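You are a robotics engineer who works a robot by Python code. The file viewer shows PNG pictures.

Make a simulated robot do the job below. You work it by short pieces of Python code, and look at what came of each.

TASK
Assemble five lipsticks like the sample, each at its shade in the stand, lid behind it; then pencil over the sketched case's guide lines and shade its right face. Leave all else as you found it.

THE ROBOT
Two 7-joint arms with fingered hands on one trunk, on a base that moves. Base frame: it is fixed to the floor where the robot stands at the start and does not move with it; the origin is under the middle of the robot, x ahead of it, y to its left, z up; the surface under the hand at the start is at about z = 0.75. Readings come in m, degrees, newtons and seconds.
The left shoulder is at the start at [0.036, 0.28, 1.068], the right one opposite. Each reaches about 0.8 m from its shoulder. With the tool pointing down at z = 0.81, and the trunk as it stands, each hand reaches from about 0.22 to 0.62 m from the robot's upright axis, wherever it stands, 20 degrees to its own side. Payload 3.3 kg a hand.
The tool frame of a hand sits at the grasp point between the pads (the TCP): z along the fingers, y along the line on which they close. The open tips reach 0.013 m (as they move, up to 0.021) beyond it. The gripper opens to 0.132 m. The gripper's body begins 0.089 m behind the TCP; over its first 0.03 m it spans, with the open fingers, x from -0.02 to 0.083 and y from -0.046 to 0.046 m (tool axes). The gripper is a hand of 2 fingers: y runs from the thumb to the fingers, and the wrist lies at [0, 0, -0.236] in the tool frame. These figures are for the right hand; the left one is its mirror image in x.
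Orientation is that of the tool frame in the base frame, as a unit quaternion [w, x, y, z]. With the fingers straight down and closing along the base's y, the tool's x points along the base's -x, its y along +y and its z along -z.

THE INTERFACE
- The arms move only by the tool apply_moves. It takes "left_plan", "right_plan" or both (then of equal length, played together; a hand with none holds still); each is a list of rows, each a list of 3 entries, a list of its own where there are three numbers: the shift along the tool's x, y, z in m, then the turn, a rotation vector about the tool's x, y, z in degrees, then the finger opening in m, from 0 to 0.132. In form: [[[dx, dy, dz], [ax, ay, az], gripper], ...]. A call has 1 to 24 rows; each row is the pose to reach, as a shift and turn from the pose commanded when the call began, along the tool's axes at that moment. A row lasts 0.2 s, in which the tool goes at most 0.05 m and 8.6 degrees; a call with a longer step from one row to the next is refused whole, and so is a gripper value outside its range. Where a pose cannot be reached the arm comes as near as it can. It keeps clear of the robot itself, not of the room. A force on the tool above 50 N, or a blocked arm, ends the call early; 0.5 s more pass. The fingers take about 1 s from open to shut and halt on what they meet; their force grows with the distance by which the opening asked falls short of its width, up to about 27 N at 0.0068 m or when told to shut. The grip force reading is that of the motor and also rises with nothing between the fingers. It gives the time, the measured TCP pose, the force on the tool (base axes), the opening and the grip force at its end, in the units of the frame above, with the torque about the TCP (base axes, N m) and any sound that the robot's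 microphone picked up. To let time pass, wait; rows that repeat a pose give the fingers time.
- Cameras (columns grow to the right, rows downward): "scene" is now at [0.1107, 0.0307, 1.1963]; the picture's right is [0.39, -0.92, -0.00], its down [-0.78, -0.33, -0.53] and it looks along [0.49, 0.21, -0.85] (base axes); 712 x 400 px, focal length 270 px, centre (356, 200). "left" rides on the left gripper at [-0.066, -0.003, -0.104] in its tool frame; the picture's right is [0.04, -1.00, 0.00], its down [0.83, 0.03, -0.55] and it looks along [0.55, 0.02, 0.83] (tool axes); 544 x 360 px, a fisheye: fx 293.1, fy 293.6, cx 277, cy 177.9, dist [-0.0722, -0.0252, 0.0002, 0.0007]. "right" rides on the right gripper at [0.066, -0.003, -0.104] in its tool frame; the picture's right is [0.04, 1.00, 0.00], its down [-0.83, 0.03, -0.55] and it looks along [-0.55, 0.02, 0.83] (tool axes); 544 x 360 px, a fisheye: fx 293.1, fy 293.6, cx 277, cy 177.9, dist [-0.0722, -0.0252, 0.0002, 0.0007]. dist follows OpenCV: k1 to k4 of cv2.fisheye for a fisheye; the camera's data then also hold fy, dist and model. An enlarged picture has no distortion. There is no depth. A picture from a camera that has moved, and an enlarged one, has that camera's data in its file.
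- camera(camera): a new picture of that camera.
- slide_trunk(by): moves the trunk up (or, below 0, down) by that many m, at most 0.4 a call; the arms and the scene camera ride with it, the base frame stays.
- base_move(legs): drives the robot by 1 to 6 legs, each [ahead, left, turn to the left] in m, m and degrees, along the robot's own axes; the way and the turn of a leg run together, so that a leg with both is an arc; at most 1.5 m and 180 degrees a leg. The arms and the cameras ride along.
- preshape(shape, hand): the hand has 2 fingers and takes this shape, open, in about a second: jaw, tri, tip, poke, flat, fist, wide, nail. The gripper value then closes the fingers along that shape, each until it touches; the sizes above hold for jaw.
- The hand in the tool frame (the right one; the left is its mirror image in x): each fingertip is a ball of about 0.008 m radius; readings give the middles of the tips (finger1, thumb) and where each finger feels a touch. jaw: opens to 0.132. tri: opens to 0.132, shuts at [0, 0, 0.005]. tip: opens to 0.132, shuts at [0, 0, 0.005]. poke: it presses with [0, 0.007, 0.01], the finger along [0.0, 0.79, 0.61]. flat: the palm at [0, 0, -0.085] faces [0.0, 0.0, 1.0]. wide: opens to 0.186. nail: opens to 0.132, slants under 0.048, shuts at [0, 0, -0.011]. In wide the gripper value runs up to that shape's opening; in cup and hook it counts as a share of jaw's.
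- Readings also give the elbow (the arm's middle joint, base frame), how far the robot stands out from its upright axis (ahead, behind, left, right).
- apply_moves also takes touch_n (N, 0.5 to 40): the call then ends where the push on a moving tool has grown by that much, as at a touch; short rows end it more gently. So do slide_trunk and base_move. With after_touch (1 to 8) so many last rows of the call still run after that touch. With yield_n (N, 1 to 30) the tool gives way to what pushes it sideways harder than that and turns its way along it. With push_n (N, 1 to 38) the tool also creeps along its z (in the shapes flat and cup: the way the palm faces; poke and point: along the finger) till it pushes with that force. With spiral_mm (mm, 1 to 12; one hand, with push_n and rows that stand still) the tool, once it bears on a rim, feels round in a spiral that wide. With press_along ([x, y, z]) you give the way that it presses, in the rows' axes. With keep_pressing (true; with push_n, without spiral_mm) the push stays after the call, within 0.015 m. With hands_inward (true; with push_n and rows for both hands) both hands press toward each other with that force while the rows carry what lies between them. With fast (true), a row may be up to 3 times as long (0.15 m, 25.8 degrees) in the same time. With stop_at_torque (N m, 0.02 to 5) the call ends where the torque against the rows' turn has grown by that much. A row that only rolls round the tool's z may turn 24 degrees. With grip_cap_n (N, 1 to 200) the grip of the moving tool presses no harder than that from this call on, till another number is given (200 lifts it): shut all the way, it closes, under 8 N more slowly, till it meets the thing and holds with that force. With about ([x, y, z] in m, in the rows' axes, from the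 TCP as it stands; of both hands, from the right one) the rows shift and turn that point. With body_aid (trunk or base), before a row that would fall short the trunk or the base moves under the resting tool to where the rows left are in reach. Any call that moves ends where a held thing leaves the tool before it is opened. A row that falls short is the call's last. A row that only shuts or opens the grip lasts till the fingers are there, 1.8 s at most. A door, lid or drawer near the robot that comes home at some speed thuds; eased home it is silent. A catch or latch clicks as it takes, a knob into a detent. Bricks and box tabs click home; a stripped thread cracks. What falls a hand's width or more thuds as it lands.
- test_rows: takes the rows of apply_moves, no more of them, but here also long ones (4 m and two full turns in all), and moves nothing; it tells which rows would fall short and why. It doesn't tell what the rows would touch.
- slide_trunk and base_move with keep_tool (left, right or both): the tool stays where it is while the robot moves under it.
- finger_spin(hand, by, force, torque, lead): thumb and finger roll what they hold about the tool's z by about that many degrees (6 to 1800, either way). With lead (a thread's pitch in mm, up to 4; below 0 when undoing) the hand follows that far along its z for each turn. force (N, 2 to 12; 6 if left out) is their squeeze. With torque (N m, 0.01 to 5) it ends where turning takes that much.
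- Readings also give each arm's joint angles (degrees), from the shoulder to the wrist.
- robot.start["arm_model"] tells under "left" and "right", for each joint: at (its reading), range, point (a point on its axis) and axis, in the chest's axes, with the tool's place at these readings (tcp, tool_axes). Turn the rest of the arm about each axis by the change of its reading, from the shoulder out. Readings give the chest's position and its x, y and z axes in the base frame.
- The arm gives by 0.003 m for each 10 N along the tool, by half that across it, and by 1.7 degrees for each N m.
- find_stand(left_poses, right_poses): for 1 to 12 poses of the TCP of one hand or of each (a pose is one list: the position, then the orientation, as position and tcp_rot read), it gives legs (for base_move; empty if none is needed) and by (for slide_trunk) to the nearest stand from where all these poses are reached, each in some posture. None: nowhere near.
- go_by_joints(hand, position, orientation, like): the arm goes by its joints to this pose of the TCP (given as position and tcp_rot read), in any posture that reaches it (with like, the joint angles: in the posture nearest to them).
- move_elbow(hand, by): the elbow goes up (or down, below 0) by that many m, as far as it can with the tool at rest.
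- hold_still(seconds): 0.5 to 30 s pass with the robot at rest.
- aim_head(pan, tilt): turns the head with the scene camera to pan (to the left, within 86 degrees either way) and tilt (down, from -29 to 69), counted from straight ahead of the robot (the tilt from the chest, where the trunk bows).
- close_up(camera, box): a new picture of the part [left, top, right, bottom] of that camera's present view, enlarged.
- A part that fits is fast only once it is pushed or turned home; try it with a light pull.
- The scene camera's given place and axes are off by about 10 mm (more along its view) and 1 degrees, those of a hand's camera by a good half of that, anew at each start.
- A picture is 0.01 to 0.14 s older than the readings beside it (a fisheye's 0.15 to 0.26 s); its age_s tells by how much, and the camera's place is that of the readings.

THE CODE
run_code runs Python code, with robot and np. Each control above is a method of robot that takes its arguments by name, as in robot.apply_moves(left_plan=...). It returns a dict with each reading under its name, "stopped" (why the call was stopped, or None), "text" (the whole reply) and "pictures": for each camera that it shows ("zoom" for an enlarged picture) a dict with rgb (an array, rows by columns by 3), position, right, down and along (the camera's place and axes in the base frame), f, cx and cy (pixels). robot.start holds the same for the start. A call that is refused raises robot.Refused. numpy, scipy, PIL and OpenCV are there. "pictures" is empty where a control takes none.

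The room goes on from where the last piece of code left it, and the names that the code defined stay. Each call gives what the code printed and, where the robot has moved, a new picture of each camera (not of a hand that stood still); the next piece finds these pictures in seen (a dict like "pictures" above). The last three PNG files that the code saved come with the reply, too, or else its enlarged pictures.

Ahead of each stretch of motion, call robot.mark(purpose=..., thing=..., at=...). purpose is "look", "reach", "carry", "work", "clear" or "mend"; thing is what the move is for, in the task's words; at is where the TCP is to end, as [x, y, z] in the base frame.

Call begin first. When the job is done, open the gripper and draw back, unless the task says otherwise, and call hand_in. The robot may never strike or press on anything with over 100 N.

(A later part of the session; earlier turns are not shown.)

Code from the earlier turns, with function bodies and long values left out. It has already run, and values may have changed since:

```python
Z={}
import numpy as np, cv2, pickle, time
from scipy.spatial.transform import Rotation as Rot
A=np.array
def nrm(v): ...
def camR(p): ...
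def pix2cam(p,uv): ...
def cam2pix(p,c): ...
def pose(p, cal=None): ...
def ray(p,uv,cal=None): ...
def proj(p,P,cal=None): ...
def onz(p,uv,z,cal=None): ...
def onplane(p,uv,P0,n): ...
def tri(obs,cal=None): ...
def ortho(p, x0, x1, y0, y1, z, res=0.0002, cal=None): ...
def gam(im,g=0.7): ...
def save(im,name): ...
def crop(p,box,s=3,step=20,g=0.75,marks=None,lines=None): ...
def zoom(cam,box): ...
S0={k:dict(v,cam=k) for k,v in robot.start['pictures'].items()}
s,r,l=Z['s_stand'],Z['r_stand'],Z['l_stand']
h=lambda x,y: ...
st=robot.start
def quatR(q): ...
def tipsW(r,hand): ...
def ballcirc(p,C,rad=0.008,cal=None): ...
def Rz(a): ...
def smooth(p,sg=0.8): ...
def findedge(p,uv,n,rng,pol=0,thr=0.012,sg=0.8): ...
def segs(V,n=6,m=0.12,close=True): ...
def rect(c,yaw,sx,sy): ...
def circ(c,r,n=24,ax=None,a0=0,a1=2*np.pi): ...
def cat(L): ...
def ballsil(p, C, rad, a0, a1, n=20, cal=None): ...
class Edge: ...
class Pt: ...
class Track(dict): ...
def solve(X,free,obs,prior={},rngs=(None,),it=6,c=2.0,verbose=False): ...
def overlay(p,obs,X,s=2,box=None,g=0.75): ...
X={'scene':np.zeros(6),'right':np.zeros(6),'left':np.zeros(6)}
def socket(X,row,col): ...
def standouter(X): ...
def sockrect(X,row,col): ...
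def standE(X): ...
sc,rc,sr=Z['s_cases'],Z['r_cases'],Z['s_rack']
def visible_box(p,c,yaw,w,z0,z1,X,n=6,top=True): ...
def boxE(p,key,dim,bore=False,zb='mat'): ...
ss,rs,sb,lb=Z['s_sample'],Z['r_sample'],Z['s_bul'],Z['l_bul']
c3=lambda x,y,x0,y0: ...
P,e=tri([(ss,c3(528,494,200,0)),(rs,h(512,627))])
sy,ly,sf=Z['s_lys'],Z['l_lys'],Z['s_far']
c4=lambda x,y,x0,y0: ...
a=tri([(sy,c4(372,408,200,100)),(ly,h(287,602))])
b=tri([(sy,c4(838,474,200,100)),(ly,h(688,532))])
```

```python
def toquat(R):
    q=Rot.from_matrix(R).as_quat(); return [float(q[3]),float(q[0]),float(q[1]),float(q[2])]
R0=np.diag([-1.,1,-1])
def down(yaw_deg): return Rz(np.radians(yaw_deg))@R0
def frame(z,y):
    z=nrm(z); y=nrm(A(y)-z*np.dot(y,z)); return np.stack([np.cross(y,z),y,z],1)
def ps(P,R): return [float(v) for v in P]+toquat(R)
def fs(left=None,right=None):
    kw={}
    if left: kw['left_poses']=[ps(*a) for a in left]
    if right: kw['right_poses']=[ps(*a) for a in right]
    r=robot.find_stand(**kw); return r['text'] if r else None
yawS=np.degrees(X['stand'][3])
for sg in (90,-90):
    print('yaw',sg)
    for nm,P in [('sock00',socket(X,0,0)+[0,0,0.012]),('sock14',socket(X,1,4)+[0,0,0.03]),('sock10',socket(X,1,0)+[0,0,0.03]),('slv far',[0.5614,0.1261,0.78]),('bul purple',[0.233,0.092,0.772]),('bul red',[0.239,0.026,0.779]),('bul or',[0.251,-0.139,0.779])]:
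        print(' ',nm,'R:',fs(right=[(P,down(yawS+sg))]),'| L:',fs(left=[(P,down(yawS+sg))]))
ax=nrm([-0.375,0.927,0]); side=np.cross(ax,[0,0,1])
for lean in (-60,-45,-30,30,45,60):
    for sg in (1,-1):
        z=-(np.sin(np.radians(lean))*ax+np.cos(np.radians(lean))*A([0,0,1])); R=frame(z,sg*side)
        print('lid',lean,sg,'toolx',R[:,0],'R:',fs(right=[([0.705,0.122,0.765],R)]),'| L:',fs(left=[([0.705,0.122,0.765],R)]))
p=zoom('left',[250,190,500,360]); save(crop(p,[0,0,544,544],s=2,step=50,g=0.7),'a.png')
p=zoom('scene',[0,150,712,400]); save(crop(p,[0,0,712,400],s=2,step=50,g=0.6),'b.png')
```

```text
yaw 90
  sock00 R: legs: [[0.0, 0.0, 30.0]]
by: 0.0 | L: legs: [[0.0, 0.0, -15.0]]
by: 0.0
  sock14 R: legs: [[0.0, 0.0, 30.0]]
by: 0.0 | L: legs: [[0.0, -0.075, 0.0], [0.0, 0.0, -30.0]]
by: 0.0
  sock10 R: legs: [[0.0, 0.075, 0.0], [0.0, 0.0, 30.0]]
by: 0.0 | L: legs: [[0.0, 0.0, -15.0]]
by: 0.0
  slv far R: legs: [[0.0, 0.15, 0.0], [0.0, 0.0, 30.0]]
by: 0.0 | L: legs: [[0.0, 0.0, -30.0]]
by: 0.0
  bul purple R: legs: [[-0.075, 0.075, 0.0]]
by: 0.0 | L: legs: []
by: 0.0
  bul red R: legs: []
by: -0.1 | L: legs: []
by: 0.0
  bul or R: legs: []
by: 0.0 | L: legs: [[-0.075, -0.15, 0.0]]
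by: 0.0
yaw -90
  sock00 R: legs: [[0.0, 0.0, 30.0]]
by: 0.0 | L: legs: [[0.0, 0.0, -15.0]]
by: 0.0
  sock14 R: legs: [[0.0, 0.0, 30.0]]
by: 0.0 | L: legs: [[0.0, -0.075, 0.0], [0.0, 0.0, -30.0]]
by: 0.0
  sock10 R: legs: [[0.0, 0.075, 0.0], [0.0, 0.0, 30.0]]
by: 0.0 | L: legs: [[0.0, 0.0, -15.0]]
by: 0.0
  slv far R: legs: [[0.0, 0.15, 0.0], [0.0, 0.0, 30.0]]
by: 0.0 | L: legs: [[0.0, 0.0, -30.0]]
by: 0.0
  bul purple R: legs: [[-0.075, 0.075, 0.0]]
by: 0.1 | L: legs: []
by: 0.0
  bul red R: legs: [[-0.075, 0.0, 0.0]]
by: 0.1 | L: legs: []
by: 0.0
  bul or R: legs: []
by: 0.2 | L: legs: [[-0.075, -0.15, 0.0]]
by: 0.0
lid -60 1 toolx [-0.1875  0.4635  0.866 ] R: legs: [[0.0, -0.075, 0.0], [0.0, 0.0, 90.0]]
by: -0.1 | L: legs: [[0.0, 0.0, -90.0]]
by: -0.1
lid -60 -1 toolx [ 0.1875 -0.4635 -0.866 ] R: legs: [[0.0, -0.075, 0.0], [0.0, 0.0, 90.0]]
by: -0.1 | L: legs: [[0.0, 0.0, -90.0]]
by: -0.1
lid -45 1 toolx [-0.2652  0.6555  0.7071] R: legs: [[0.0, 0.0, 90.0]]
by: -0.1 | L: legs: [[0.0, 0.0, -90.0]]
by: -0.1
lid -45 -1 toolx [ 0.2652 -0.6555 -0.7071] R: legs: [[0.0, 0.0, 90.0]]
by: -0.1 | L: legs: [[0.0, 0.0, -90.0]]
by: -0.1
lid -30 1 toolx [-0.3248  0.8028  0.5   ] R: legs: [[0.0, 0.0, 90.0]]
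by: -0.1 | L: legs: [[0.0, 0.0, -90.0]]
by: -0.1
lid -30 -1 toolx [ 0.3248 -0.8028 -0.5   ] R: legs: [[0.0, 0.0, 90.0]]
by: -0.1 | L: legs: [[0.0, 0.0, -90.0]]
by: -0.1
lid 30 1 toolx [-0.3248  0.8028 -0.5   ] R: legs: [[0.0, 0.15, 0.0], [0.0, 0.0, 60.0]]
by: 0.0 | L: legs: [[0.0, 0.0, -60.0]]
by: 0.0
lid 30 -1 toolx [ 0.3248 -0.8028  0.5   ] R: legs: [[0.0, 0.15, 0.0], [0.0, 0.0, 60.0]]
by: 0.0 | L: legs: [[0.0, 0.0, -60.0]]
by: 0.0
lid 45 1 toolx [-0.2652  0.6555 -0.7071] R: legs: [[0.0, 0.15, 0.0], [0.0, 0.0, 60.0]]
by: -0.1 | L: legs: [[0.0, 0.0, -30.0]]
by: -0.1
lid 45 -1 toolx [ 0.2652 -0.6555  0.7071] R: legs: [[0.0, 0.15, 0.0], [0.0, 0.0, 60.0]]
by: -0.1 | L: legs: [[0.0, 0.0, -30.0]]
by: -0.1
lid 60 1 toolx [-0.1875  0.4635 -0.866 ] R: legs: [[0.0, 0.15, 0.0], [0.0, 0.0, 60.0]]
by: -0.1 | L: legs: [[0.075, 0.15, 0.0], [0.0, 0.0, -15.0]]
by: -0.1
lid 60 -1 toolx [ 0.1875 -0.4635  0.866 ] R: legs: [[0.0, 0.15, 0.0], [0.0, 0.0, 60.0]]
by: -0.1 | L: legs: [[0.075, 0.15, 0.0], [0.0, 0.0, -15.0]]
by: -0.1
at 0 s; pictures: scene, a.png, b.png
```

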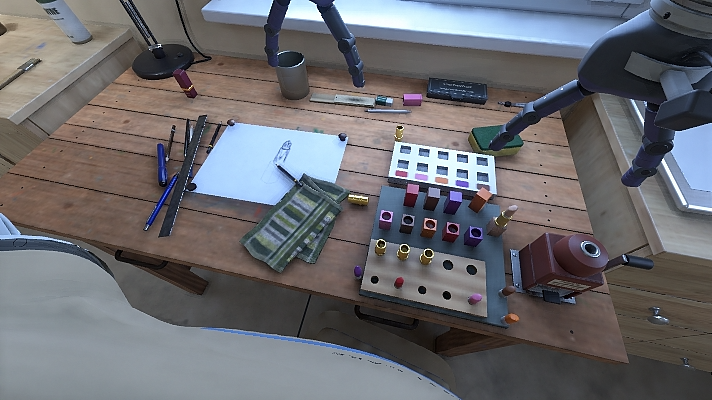

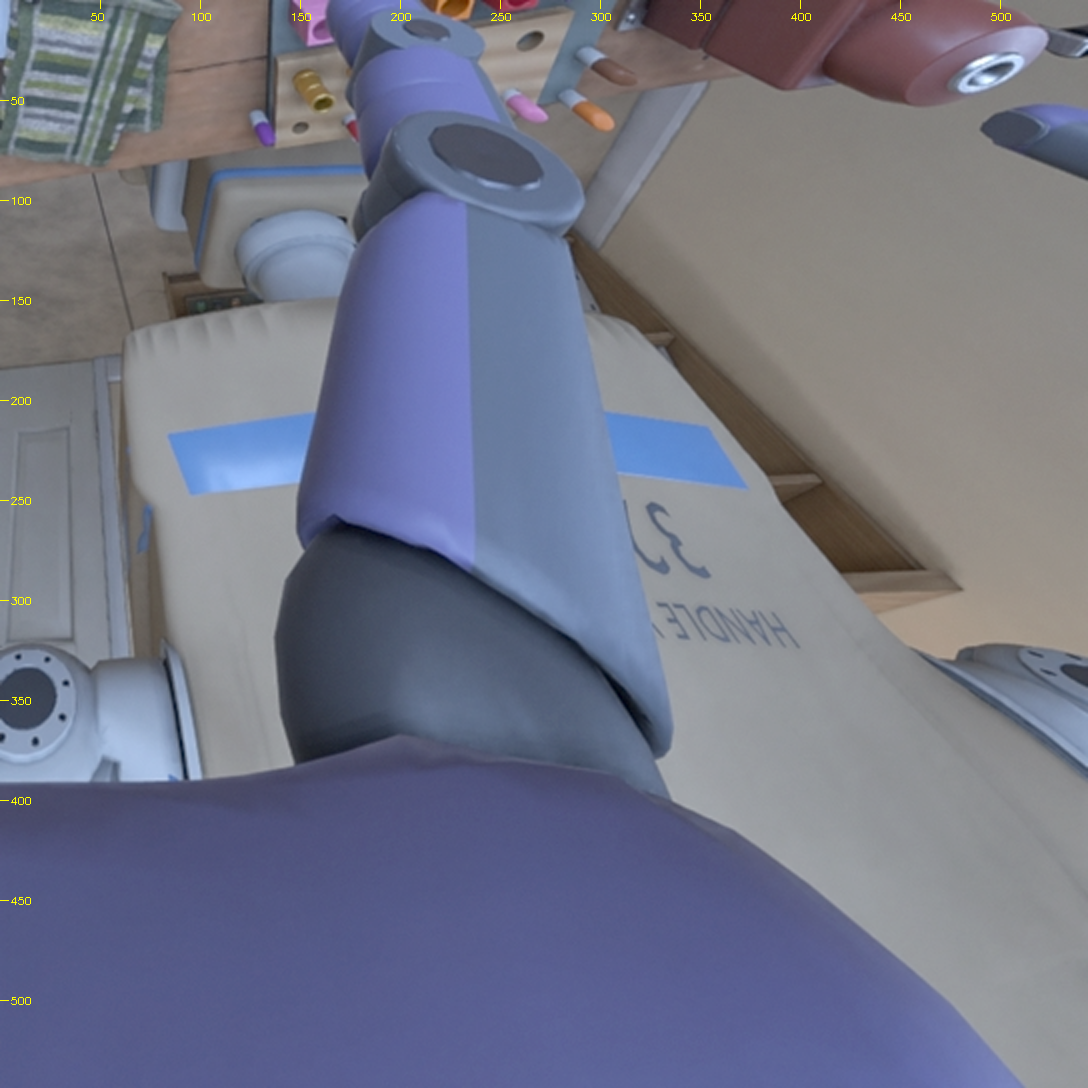

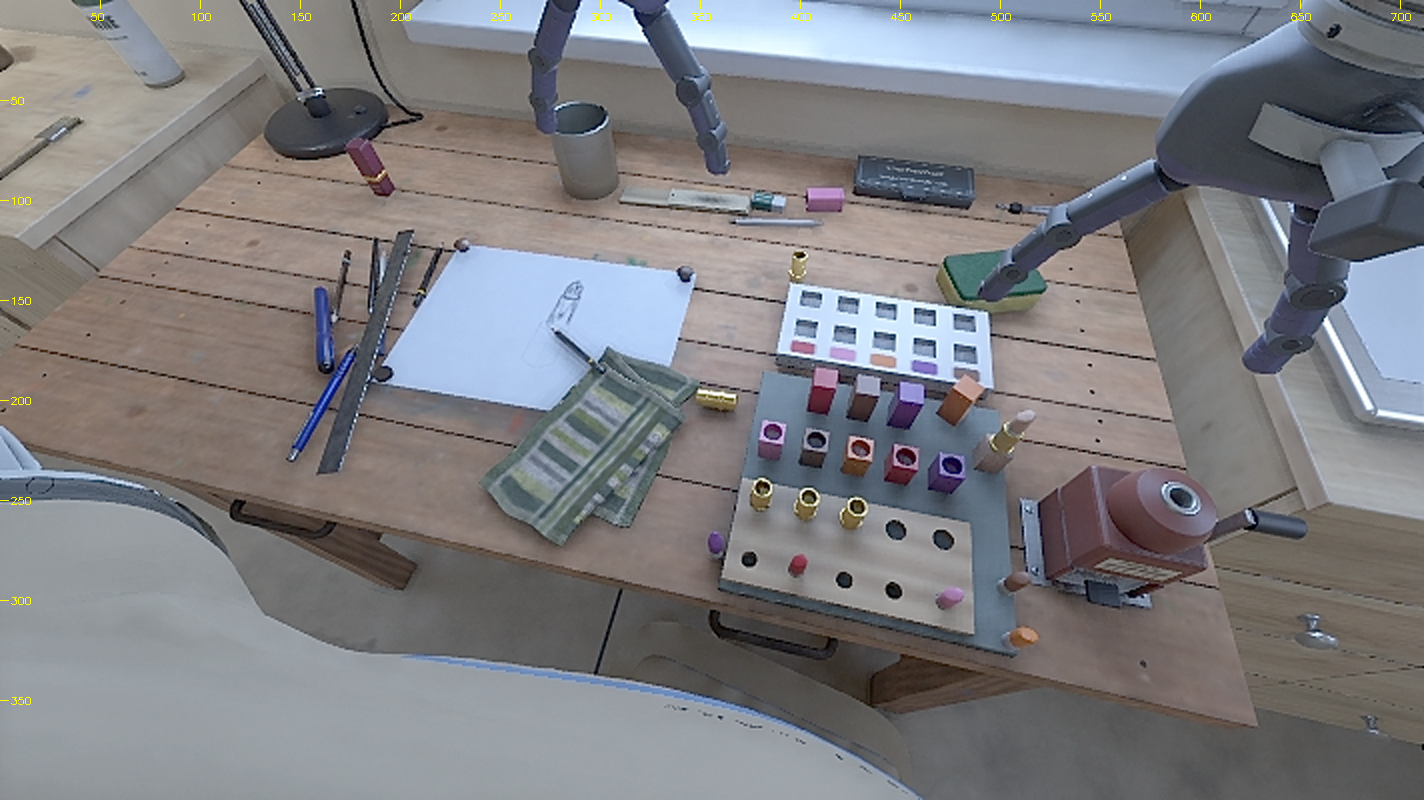

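```python
lib3 = r'''
def rod(a,t):
    K=A([[0,-a[2],a[1]],[a[2],0,-a[0]],[-a[1],a[0],0]]); return np.eye(3)+np.sin(t)*K+(1-np.cos(t))*K@K
class Arm:
    def __init__(s,m):
        s.q0=np.radians(m['at']); s.lim=np.radians(m['range']); s.pt=A(m['point']); s.ax=A([nrm(a) for a in m['axis']])
        s.tcp=A(m['tcp']); u,_,vt=np.linalg.svd(A(m['tool_axes']).T); s.R=u@vt
    def fk(s,q):
        R=np.eye(3); t=np.zeros(3); P=[];Ax=[]
        for i in range(7):
            P.append(R@s.pt[i]+t); Ax.append(R@s.ax[i])
            Ri=rod(s.ax[i],q[i]-s.q0[i]); t=t+R@(s.pt[i]-Ri@s.pt[i]); R=R@Ri
        return R@s.tcp+t,R@s.R,A(P),A(Ax)
    def ik(s,P,R,q,it=80,mid=0.03):
        q=A(q,float).copy(); lo,hi=s.lim[:,0],s.lim[:,1]
        for i in range(it):
            p,r,J,Ax=s.fk(q); e=np.r_[P-p,0.3*Rot.from_matrix(R@r.T).as_rotvec()]
            Jm=np.vstack([np.cross(Ax,p-J).T,0.3*Ax.T])
            u=(2*q-lo-hi)/(hi-lo); g=-mid*u**5*(i<it-15)
            act=np.ones(7)
            for k in range(3):
                Ja=Jm*act; Ji=Ja.T@np.linalg.inv(Ja@Ja.T+1e-4*np.eye(6))
                d=Ji@e+(np.eye(7)-Ji@Ja)@(g*act)*3
                bad=((q+d<lo)&(q<=lo+1e-6))|((q+d>hi)&(q>=hi-1e-6))
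                if not bad.any(): break
                act[bad]=0
            d*=min(1,0.3/max(np.abs(d).max(),1e-9)); q=np.clip(q+d,lo,hi)
        p,r,J,Ax=s.fk(q)
        return q,np.linalg.norm(P-p)+0.3*np.linalg.norm(Rot.from_matrix(R@r.T).as_rotvec()),J
'''
open('lib3.py','w').write(lib3); exec(lib3)
ARM={k:Arm(st['arm_model'][k]) for k in ('left','right')}
CH0=(A(st['chest position']),A(st['chest axes']).T)
def chest(bx=0,by=0,yaw=0,dz=0):
    Rb=Rz(np.radians(yaw)); return Rb@CH0[0]+[bx,by,dz],Rb@CH0[1]
def reach(hand,P,R,ch,q=None):
    a=ARM[hand]; q,e,J=a.ik(ch[1].T@(A(P)-ch[0]),ch[1].T@R,a.q0 if q is None else q)
    return q,e,J@ch[1].T+ch[0]
T={'case pink':[0.3386,0.0816,0.78],'case purple':[0.3644,-0.068,0.78],'s00':socket(X,0,0)+[0,0,0.012],'s04':socket(X,0,4)+[0,0,0.012],'s04hi':socket(X,0,4)+[0,0,0.10],'s10':socket(X,1,0)+[0,0,0.03],'s14':socket(X,1,4)+[0,0,0.03],
'slv0':[0.2825,0.0717,0.788],'slv2':[0.2952,-0.003,0.788],'slvfar':[0.5614,0.1261,0.78],'b purple':[0.233,0.092,0.772],'b red':[0.239,0.026,0.779],'b orange':[0.251,-0.139,0.779],'b brown':[0.291,-0.1315,0.779]}
for ch,nm in [(chest(yaw=-30),'-30'),(chest(by=-0.03,yaw=-25),'-25 y-.03')]:
  for sg in (90,-90):
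    print(nm,sg)
    for k,P in T.items():
        q0=ARM['left'].q0.copy(); q0[6]=np.radians((-129-sg-40+180)%360-180)
        q,e,J=reach('left',P,down(yawS+sg),ch,q0)
        print('  %-12s'%k,'%.4f'%e,np.degrees(q).round(0),'elbow',J[3].round(2))
```

```text
-30 90
  case pink    0.0044 [ 139.   18. -147.  144.  -34.    1.   54.] elbow [0.4  0.18 1.25]
  case purple  0.0000 [ 115.   11. -113.  110.  -65.   13.   48.] elbow [0.43 0.11 1.16]
  s00          0.0000 [ 116.   46. -118.  114.  -73.    9.   16.] elbow [0.45 0.29 1.14]
  s04          0.0000 [ 111.   14. -119.   76.  -69.   21.   13.] elbow [0.44 0.12 1.14]
  s04hi        0.0000 [ 124.   11. -123.   77.  -71.   35.   12.] elbow [0.41 0.13 1.2 ]
  s10          0.0000 [ 119.   45. -120.  103.  -75.   14.    5.] elbow [0.45 0.28 1.15]
  s14          0.0000 [ 112.   11. -122.   63.  -71.   28.    1.] elbow [0.43 0.11 1.14]
  slv0         0.0386 [ 144.   -1. -147.  144.  -20.    4.   66.] elbow [0.34 0.11 1.28]
  slv2         0.0000 [ 119.   13. -110.  136.  -64.    7.   70.] elbow [0.43 0.13 1.18]
  slvfar       0.0000 [ 114.   47. -120.   92.  -75.   13.   -8.] elbow [0.45 0.29 1.13]
  b purple     0.0787 [ 144.  -18. -147.  144.   -9.   -0.   77.] elbow [0.29 0.04 1.26]
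  b red        0.0128 [ 154.  -23. -144.  144.   -1.   -0.   82.] elbow [0.24 0.04 1.28]
  b orange     0.0000 [ 115.  -12. -108.  103.  -64.   15.   65.] elbow [0.36 0.02 1.16]
  b brown      0.0000 [ 115.   -6. -110.  102.  -64.   15.   58.] elbow [0.38 0.04 1.16]
-30 -90
  case pink    0.0045 [ 139.   18. -147.  144.  -34.    1. -126.] elbow [0.4  0.18 1.25]
  case purple  0.0000 [ 116.   10. -115.  110.  -63.   13. -132.] elbow [0.42 0.11 1.17]
  s00          0.0000 [ 119.   45. -122.  114.  -70.   10. -164.] elbow [0.45 0.28 1.15]
  s04          0.0000 [ 117.   11. -131.   80.  -58.   27. -161.] elbow [0.43 0.12 1.16]
  s04hi        0.0000 [ 130.    9. -134.   80.  -58.   40. -161.] elbow [0.4  0.12 1.22]
  s10          0.0000 [ 126.   41. -133.  105.  -65.   18. -172.] elbow [0.44 0.28 1.17]
  s14          0.0000 [ 119.    8. -139.   70.  -53.   37. -167.] elbow [0.42 0.11 1.17]
  slv0         0.0387 [ 144.   -1. -147.  144.  -20.    4. -114.] elbow [0.34 0.11 1.28]
  slv2         0.0000 [ 119.   13. -110.  136.  -64.    7. -110.] elbow [0.43 0.13 1.18]
  slvfar       0.0295 [ 129.   38. -147.  101.  -53.   19. -172.] elbow [0.44 0.26 1.19]
  b purple     0.0787 [ 144.  -18. -147.  144.   -9.   -0. -103.] elbow [0.29 0.04 1.26]
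  b red        0.0128 [ 154.  -23. -144.  144.   -1.   -0.  -98.] elbow [0.24 0.04 1.28]
  b orange     0.0000 [ 116.  -12. -109.  103.  -62.   16. -114.] elbow [0.36 0.02 1.16]
  b brown      0.0000 [ 116.   -7. -111.  102.  -62.   16. -121.] elbow [0.38 0.04 1.16]
-25 y-.03 90
  case pink    0.0002 [ 122.   34. -121.  144.  -63.    2.   49.] elbow [0.42 0.24 1.18]
  case purple  0.0000 [ 115.   10. -113.  110.  -65.   13.   44.] elbow [0.41 0.12 1.16]
  s00          0.0000 [ 116.   43. -118.  110.  -73.   10.    9.] elbow [0.43 0.28 1.14]
  s04          0.0000 [ 111.   11. -119.   74.  -69.   22.    8.] elbow [0.42 0.12 1.14]
  s04hi        0.0000 [ 124.    9. -123.   74.  -71.   36.    8.] elbow [0.4  0.12 1.2 ]
  s10          0.0000 [ 118.   41. -120.   98.  -74.   15.   -1.] elbow [0.43 0.27 1.15]
  s14          0.0000 [ 111.    8. -123.   59.  -71.   30.   -3.] elbow [0.42 0.1  1.14]
  slv0         0.0381 [ 143.    3. -147.  144.  -23.    4.   59.] elbow [0.34 0.12 1.27]
  slv2         0.0000 [ 119.   14. -110.  137.  -64.    7.   65.] elbow [0.41 0.14 1.18]
  slvfar       0.0000 [ 113.   43. -120.   86.  -74.   15.  -14.] elbow [0.43 0.28 1.13]
  b purple     0.0829 [ 140.  -10. -147.  144.  -16.   -0.   67.] elbow [0.32 0.06 1.25]
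  b red        0.0205 [ 154.  -23. -146.  144.   -0.    0.   75.] elbow [0.24 0.03 1.28]
  b orange     0.0000 [ 116.  -12. -107.  106.  -64.   14.   63.] elbow [0.35 0.02 1.16]
  b brown      0.0000 [ 115.   -7. -109.  105.  -64.   15.   56.] elbow [0.37 0.04 1.16]
-25 y-.03 -90
  case pink    0.0002 [ 123.   34. -122.  144.  -63.    2. -131.] elbow [0.42 0.24 1.18]
  case purple  0.0000 [ 117.    9. -115.  111.  -63.   13. -136.] elbow [0.41 0.11 1.17]
  s00          0.0000 [ 119.   42. -123.  110.  -68.   12. -170.] elbow [0.43 0.28 1.15]
  s04          0.0000 [ 117.    8. -133.   78.  -55.   30. -164.] elbow [0.41 0.11 1.16]
  s04hi        0.0000 [ 130.    6. -136.   79.  -55.   42. -163.] elbow [0.38 0.11 1.22]
  s10          0.0028 [ 132.   32. -147.  102.  -50.   23. -172.] elbow [0.41 0.25 1.21]
  s14          0.0000 [ 119.    4. -142.   68.  -50.   40. -168.] elbow [0.4  0.1  1.17]
  slv0         0.0381 [ 143.    3. -147.  144.  -23.    4. -121.] elbow [0.34 0.12 1.27]
  slv2         0.0000 [ 119.   14. -110.  137.  -64.    7. -115.] elbow [0.41 0.14 1.18]
  slvfar       0.0485 [ 128.   33. -147.   99.  -51.   19. -172.] elbow [0.42 0.25 1.19]
  b purple     0.0830 [ 140.  -10. -147.  144.  -16.   -0. -113.] elbow [0.32 0.06 1.25]
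  b red        0.0206 [ 154.  -23. -146.  144.   -0.    0. -105.] elbow [0.24 0.03 1.28]
  b orange     0.0000 [ 117.  -12. -108.  107.  -62.   15. -116.] elbow [0.35 0.02 1.17]
  b brown      0.0000 [ 117.   -7. -111.  105.  -62.   15. -123.] elbow [0.37 0.04 1.17]
at 0 s; pictures: none, as the robot has not moved
```

```python
pb=zoom('left',[250,190,500,360])
def symm(p,a,b):
    o,da=ray(p,a); _,db=ray(p,b); da=da[0]; db=db[0]
    M=A([[da[0],-db[0]],[da[2],-db[2]],[da[1],db[1]]]); t=np.linalg.lstsq(M,A([0,0,-2*o[1]+0.004]),rcond=None)[0]
    return o+t[0]*da,o+t[1]*db
print('stripe low',symm(pb,h(168,435),h(710,425)),'stripe hi',symm(pb,h(190,494),h(748,488)))
print('chest bottom',symm(pb,h(128,335),h(635,322)))
for y in (0.06,0.08,0.1,0.12): print('lower torso stripe corner at y',y,onplane(pb,h(215,172),[0,y,0],[0,1,0]),' waist',onplane(pb,h(235,250),[0,y,0],[0,1,0]))
s0=S0['scene']
print('table front edge',onz(s0,[(0,218),(200,268),(300,291),(450,324),(626,362)],0.7495))
print('table back edge',onz(s0,[(215,57),(400,76),(555,93)],0.7495))
print('legs',onz(s0,[(200,293),(440,353)],0))
p=zoom('scene',[270,280,540,400]); save(crop(p,[0,0,712,400],s=2,step=50,g=0.45),'a.png'); pbase=p
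p=zoom('left',[270,215,400,330]); save(crop(p,[0,0,544,544],s=2,step=50,g=0.7),'b.png'); pb2=p
p=zoom('scene',[300,0,600,130]); save(crop(p,[0,0,712,400],s=2,step=50,g=0.7),'c.png'); pw=p
```

```text
stripe low (array([0.0908, 0.1851, 0.9185]), array([ 0.0912, -0.1811,  0.9172])) stripe hi (array([0.0871, 0.1764, 0.949 ]), array([ 0.0871, -0.1724,  0.9489]))
chest bottom (array([0.0883, 0.2043, 0.8496]), array([ 0.0892, -0.2003,  0.8477]))
lower torso stripe corner at y 0.06 [0.0196 0.06   0.615 ]  waist [-0.005   0.06    0.7117]
lower torso stripe corner at y 0.08 [0.0717 0.08   0.6622]  waist [0.0497 0.08   0.7484]
lower torso stripe corner at y 0.1 [0.1238 0.1    0.7093]  waist [0.1045 0.1    0.7851]
lower torso stripe corner at y 0.12 [0.1759 0.12   0.7565]  waist [0.1592 0.12   0.8219]
table front edge [[ 0.076   0.7775  0.7495]
 [ 0.1432  0.3494  0.7495]
 [ 0.1743  0.171   0.7495]
 [ 0.2176 -0.0653  0.7495]
 [ 0.2626 -0.3056  0.7495]]
table back edge [[ 0.6934  0.7524  0.7495]
 [ 0.8049  0.1972  0.7495]
 [ 0.8809 -0.2058  0.7495]]
legs [[ 0.1178  0.7928  0.    ]
 [ 0.2889 -0.223   0.    ]]
at 0 s; pictures: a.png, b.png, c.png
```

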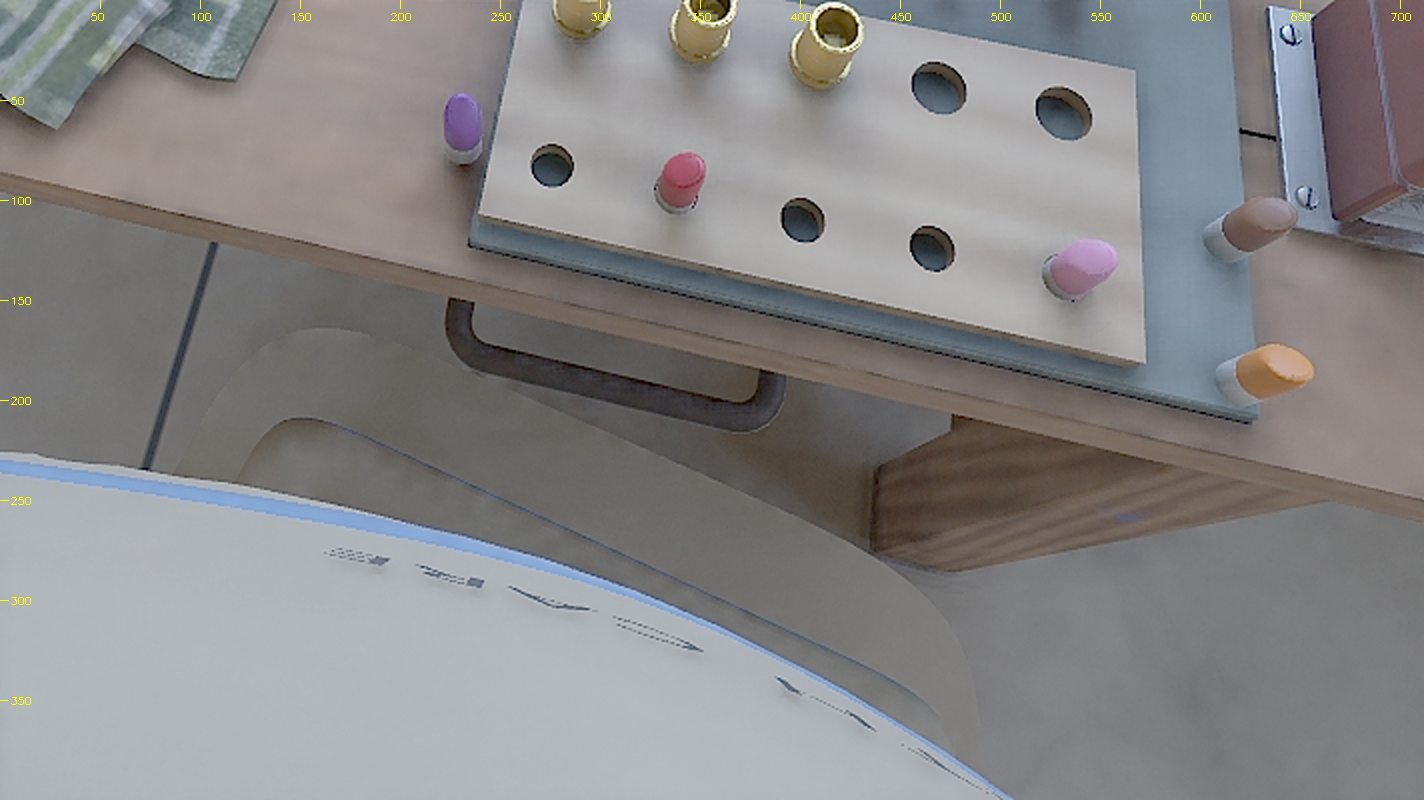

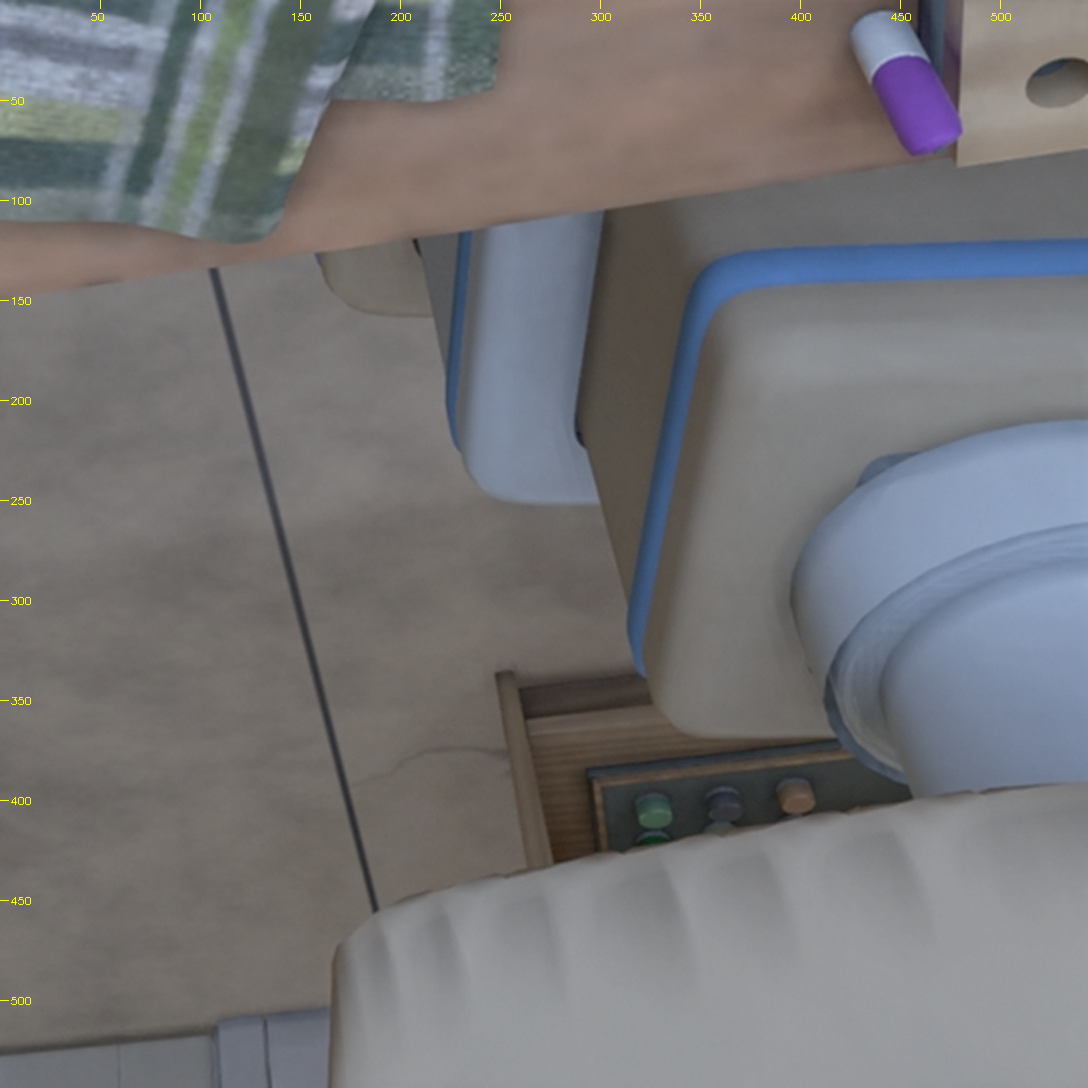

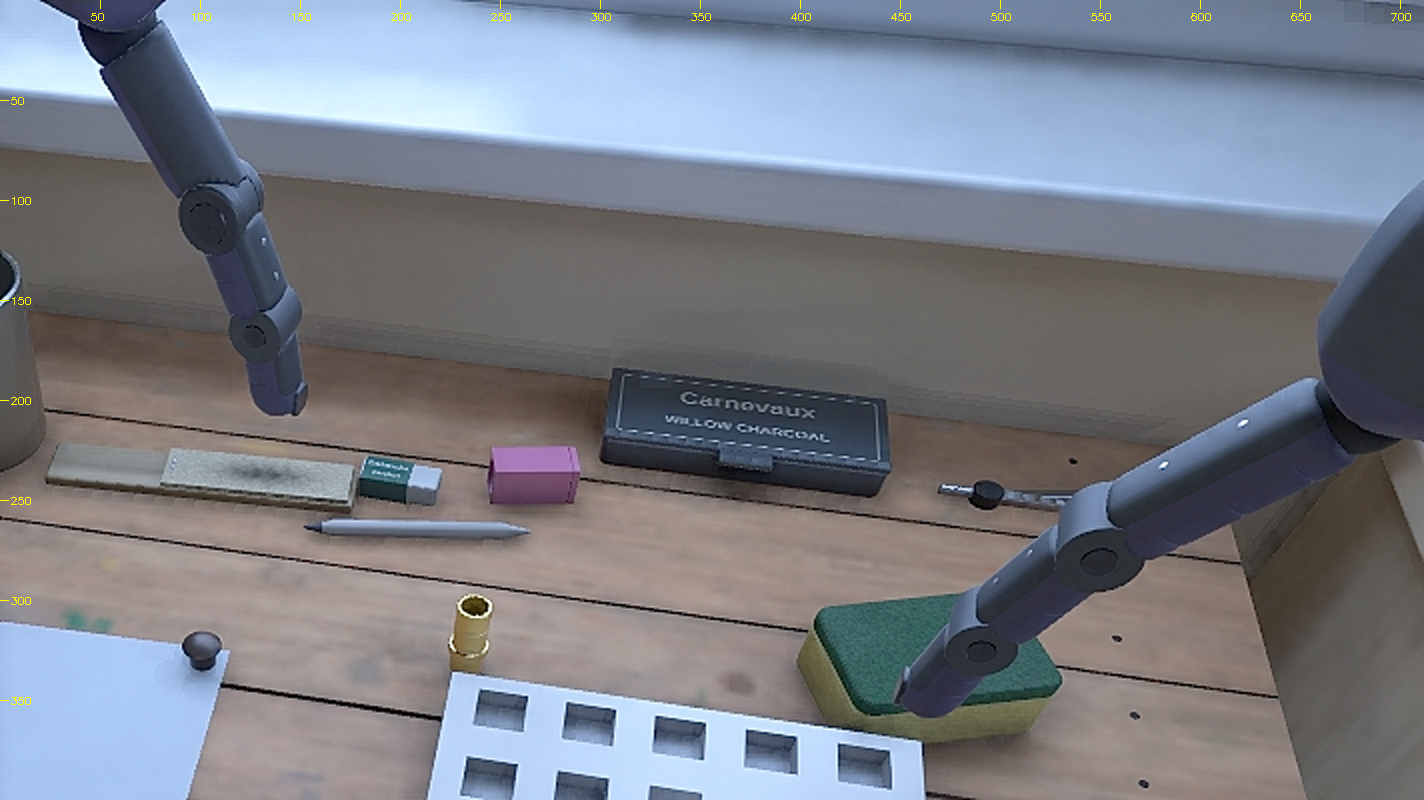

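```python
pr=zoom('right',[150,240,480,360]); save(crop(pr,[0,0,544,544],s=2,step=50,g=0.7),'a.png')
psh=zoom('right',[60,0,260,100]); save(crop(psh,[0,0,544,544],s=2,step=50,g=0.7),'b.png')
psh2=zoom('scene',[500,170,712,320]); save(crop(psh2,[0,0,712,400],s=2,step=50,g=0.7),'c.png')
for z in (0.66,0.68,0.70,0.72): print('handle',z,onz(pbase,[h(470,365),h(765,420)],z).ravel())
for z in (0.15,0.25,0.35): print('base',z,onz(pbase,[h(235,365),h(560,400),h(950,620)],z).ravel())
print('leg',onz(pbase,[h(875,470),h(872,555),h(950,572)],0).ravel())
print('shelf behind',onz(pb2,h(505,672),0))
# column top: front corner, back corner and the waist's side must fit one box about the axis
for z in (0.62,0.64,0.66,0.68,0.70,0.72): print('col',z,onz(pb2,[h(705,275),h(1080,258),h(636,640)],z).ravel())
```

```text
handle 0.66 [ 0.1873  0.0721  0.66    0.2095 -0.0286  0.66  ]
handle 0.68 [ 0.1842  0.0709  0.68    0.2056 -0.0262  0.68  ]
handle 0.7 [ 0.1812  0.0696  0.7     0.2017 -0.0237  0.7   ]
handle 0.72 [ 0.1781  0.0683  0.72    0.1978 -0.0212  0.72  ]
base 0.15 [ 0.2044  0.2537  0.15    0.2682  0.0398  0.15    0.2418 -0.2295  0.15  ]
base 0.25 [ 0.1948  0.2332  0.25    0.2526  0.0397  0.25    0.2288 -0.204   0.25  ]
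base 0.35 [ 0.1853  0.2126  0.35    0.237   0.0395  0.35    0.2157 -0.1786  0.35  ]
leg [ 0.336  -0.1959  0.      0.2802 -0.2068  0.      0.2911 -0.2616  0.    ]
shelf behind [-1.1903 -0.0853  0.    ]
col 0.62 [ 0.02    0.0639  0.62    0.0228 -0.052   0.62   -0.1744  0.0629  0.62  ]
col 0.64 [ 0.0424  0.0723  0.64    0.045  -0.0382  0.64   -0.1431  0.0714  0.64  ]
col 0.66 [ 0.0647  0.0807  0.66    0.0672 -0.0244  0.66   -0.1117  0.0798  0.66  ]
col 0.68 [ 0.087   0.0891  0.68    0.0894 -0.0107  0.68   -0.0804  0.0883  0.68  ]
col 0.7 [ 0.1094  0.0975  0.7     0.1116  0.0031  0.7    -0.0491  0.0967  0.7   ]
col 0.72 [ 0.1317  0.1059  0.72    0.1338  0.0168  0.72   -0.0178  0.1052  0.72  ]
at 0 s; pictures: a.png, b.png, c.png
```

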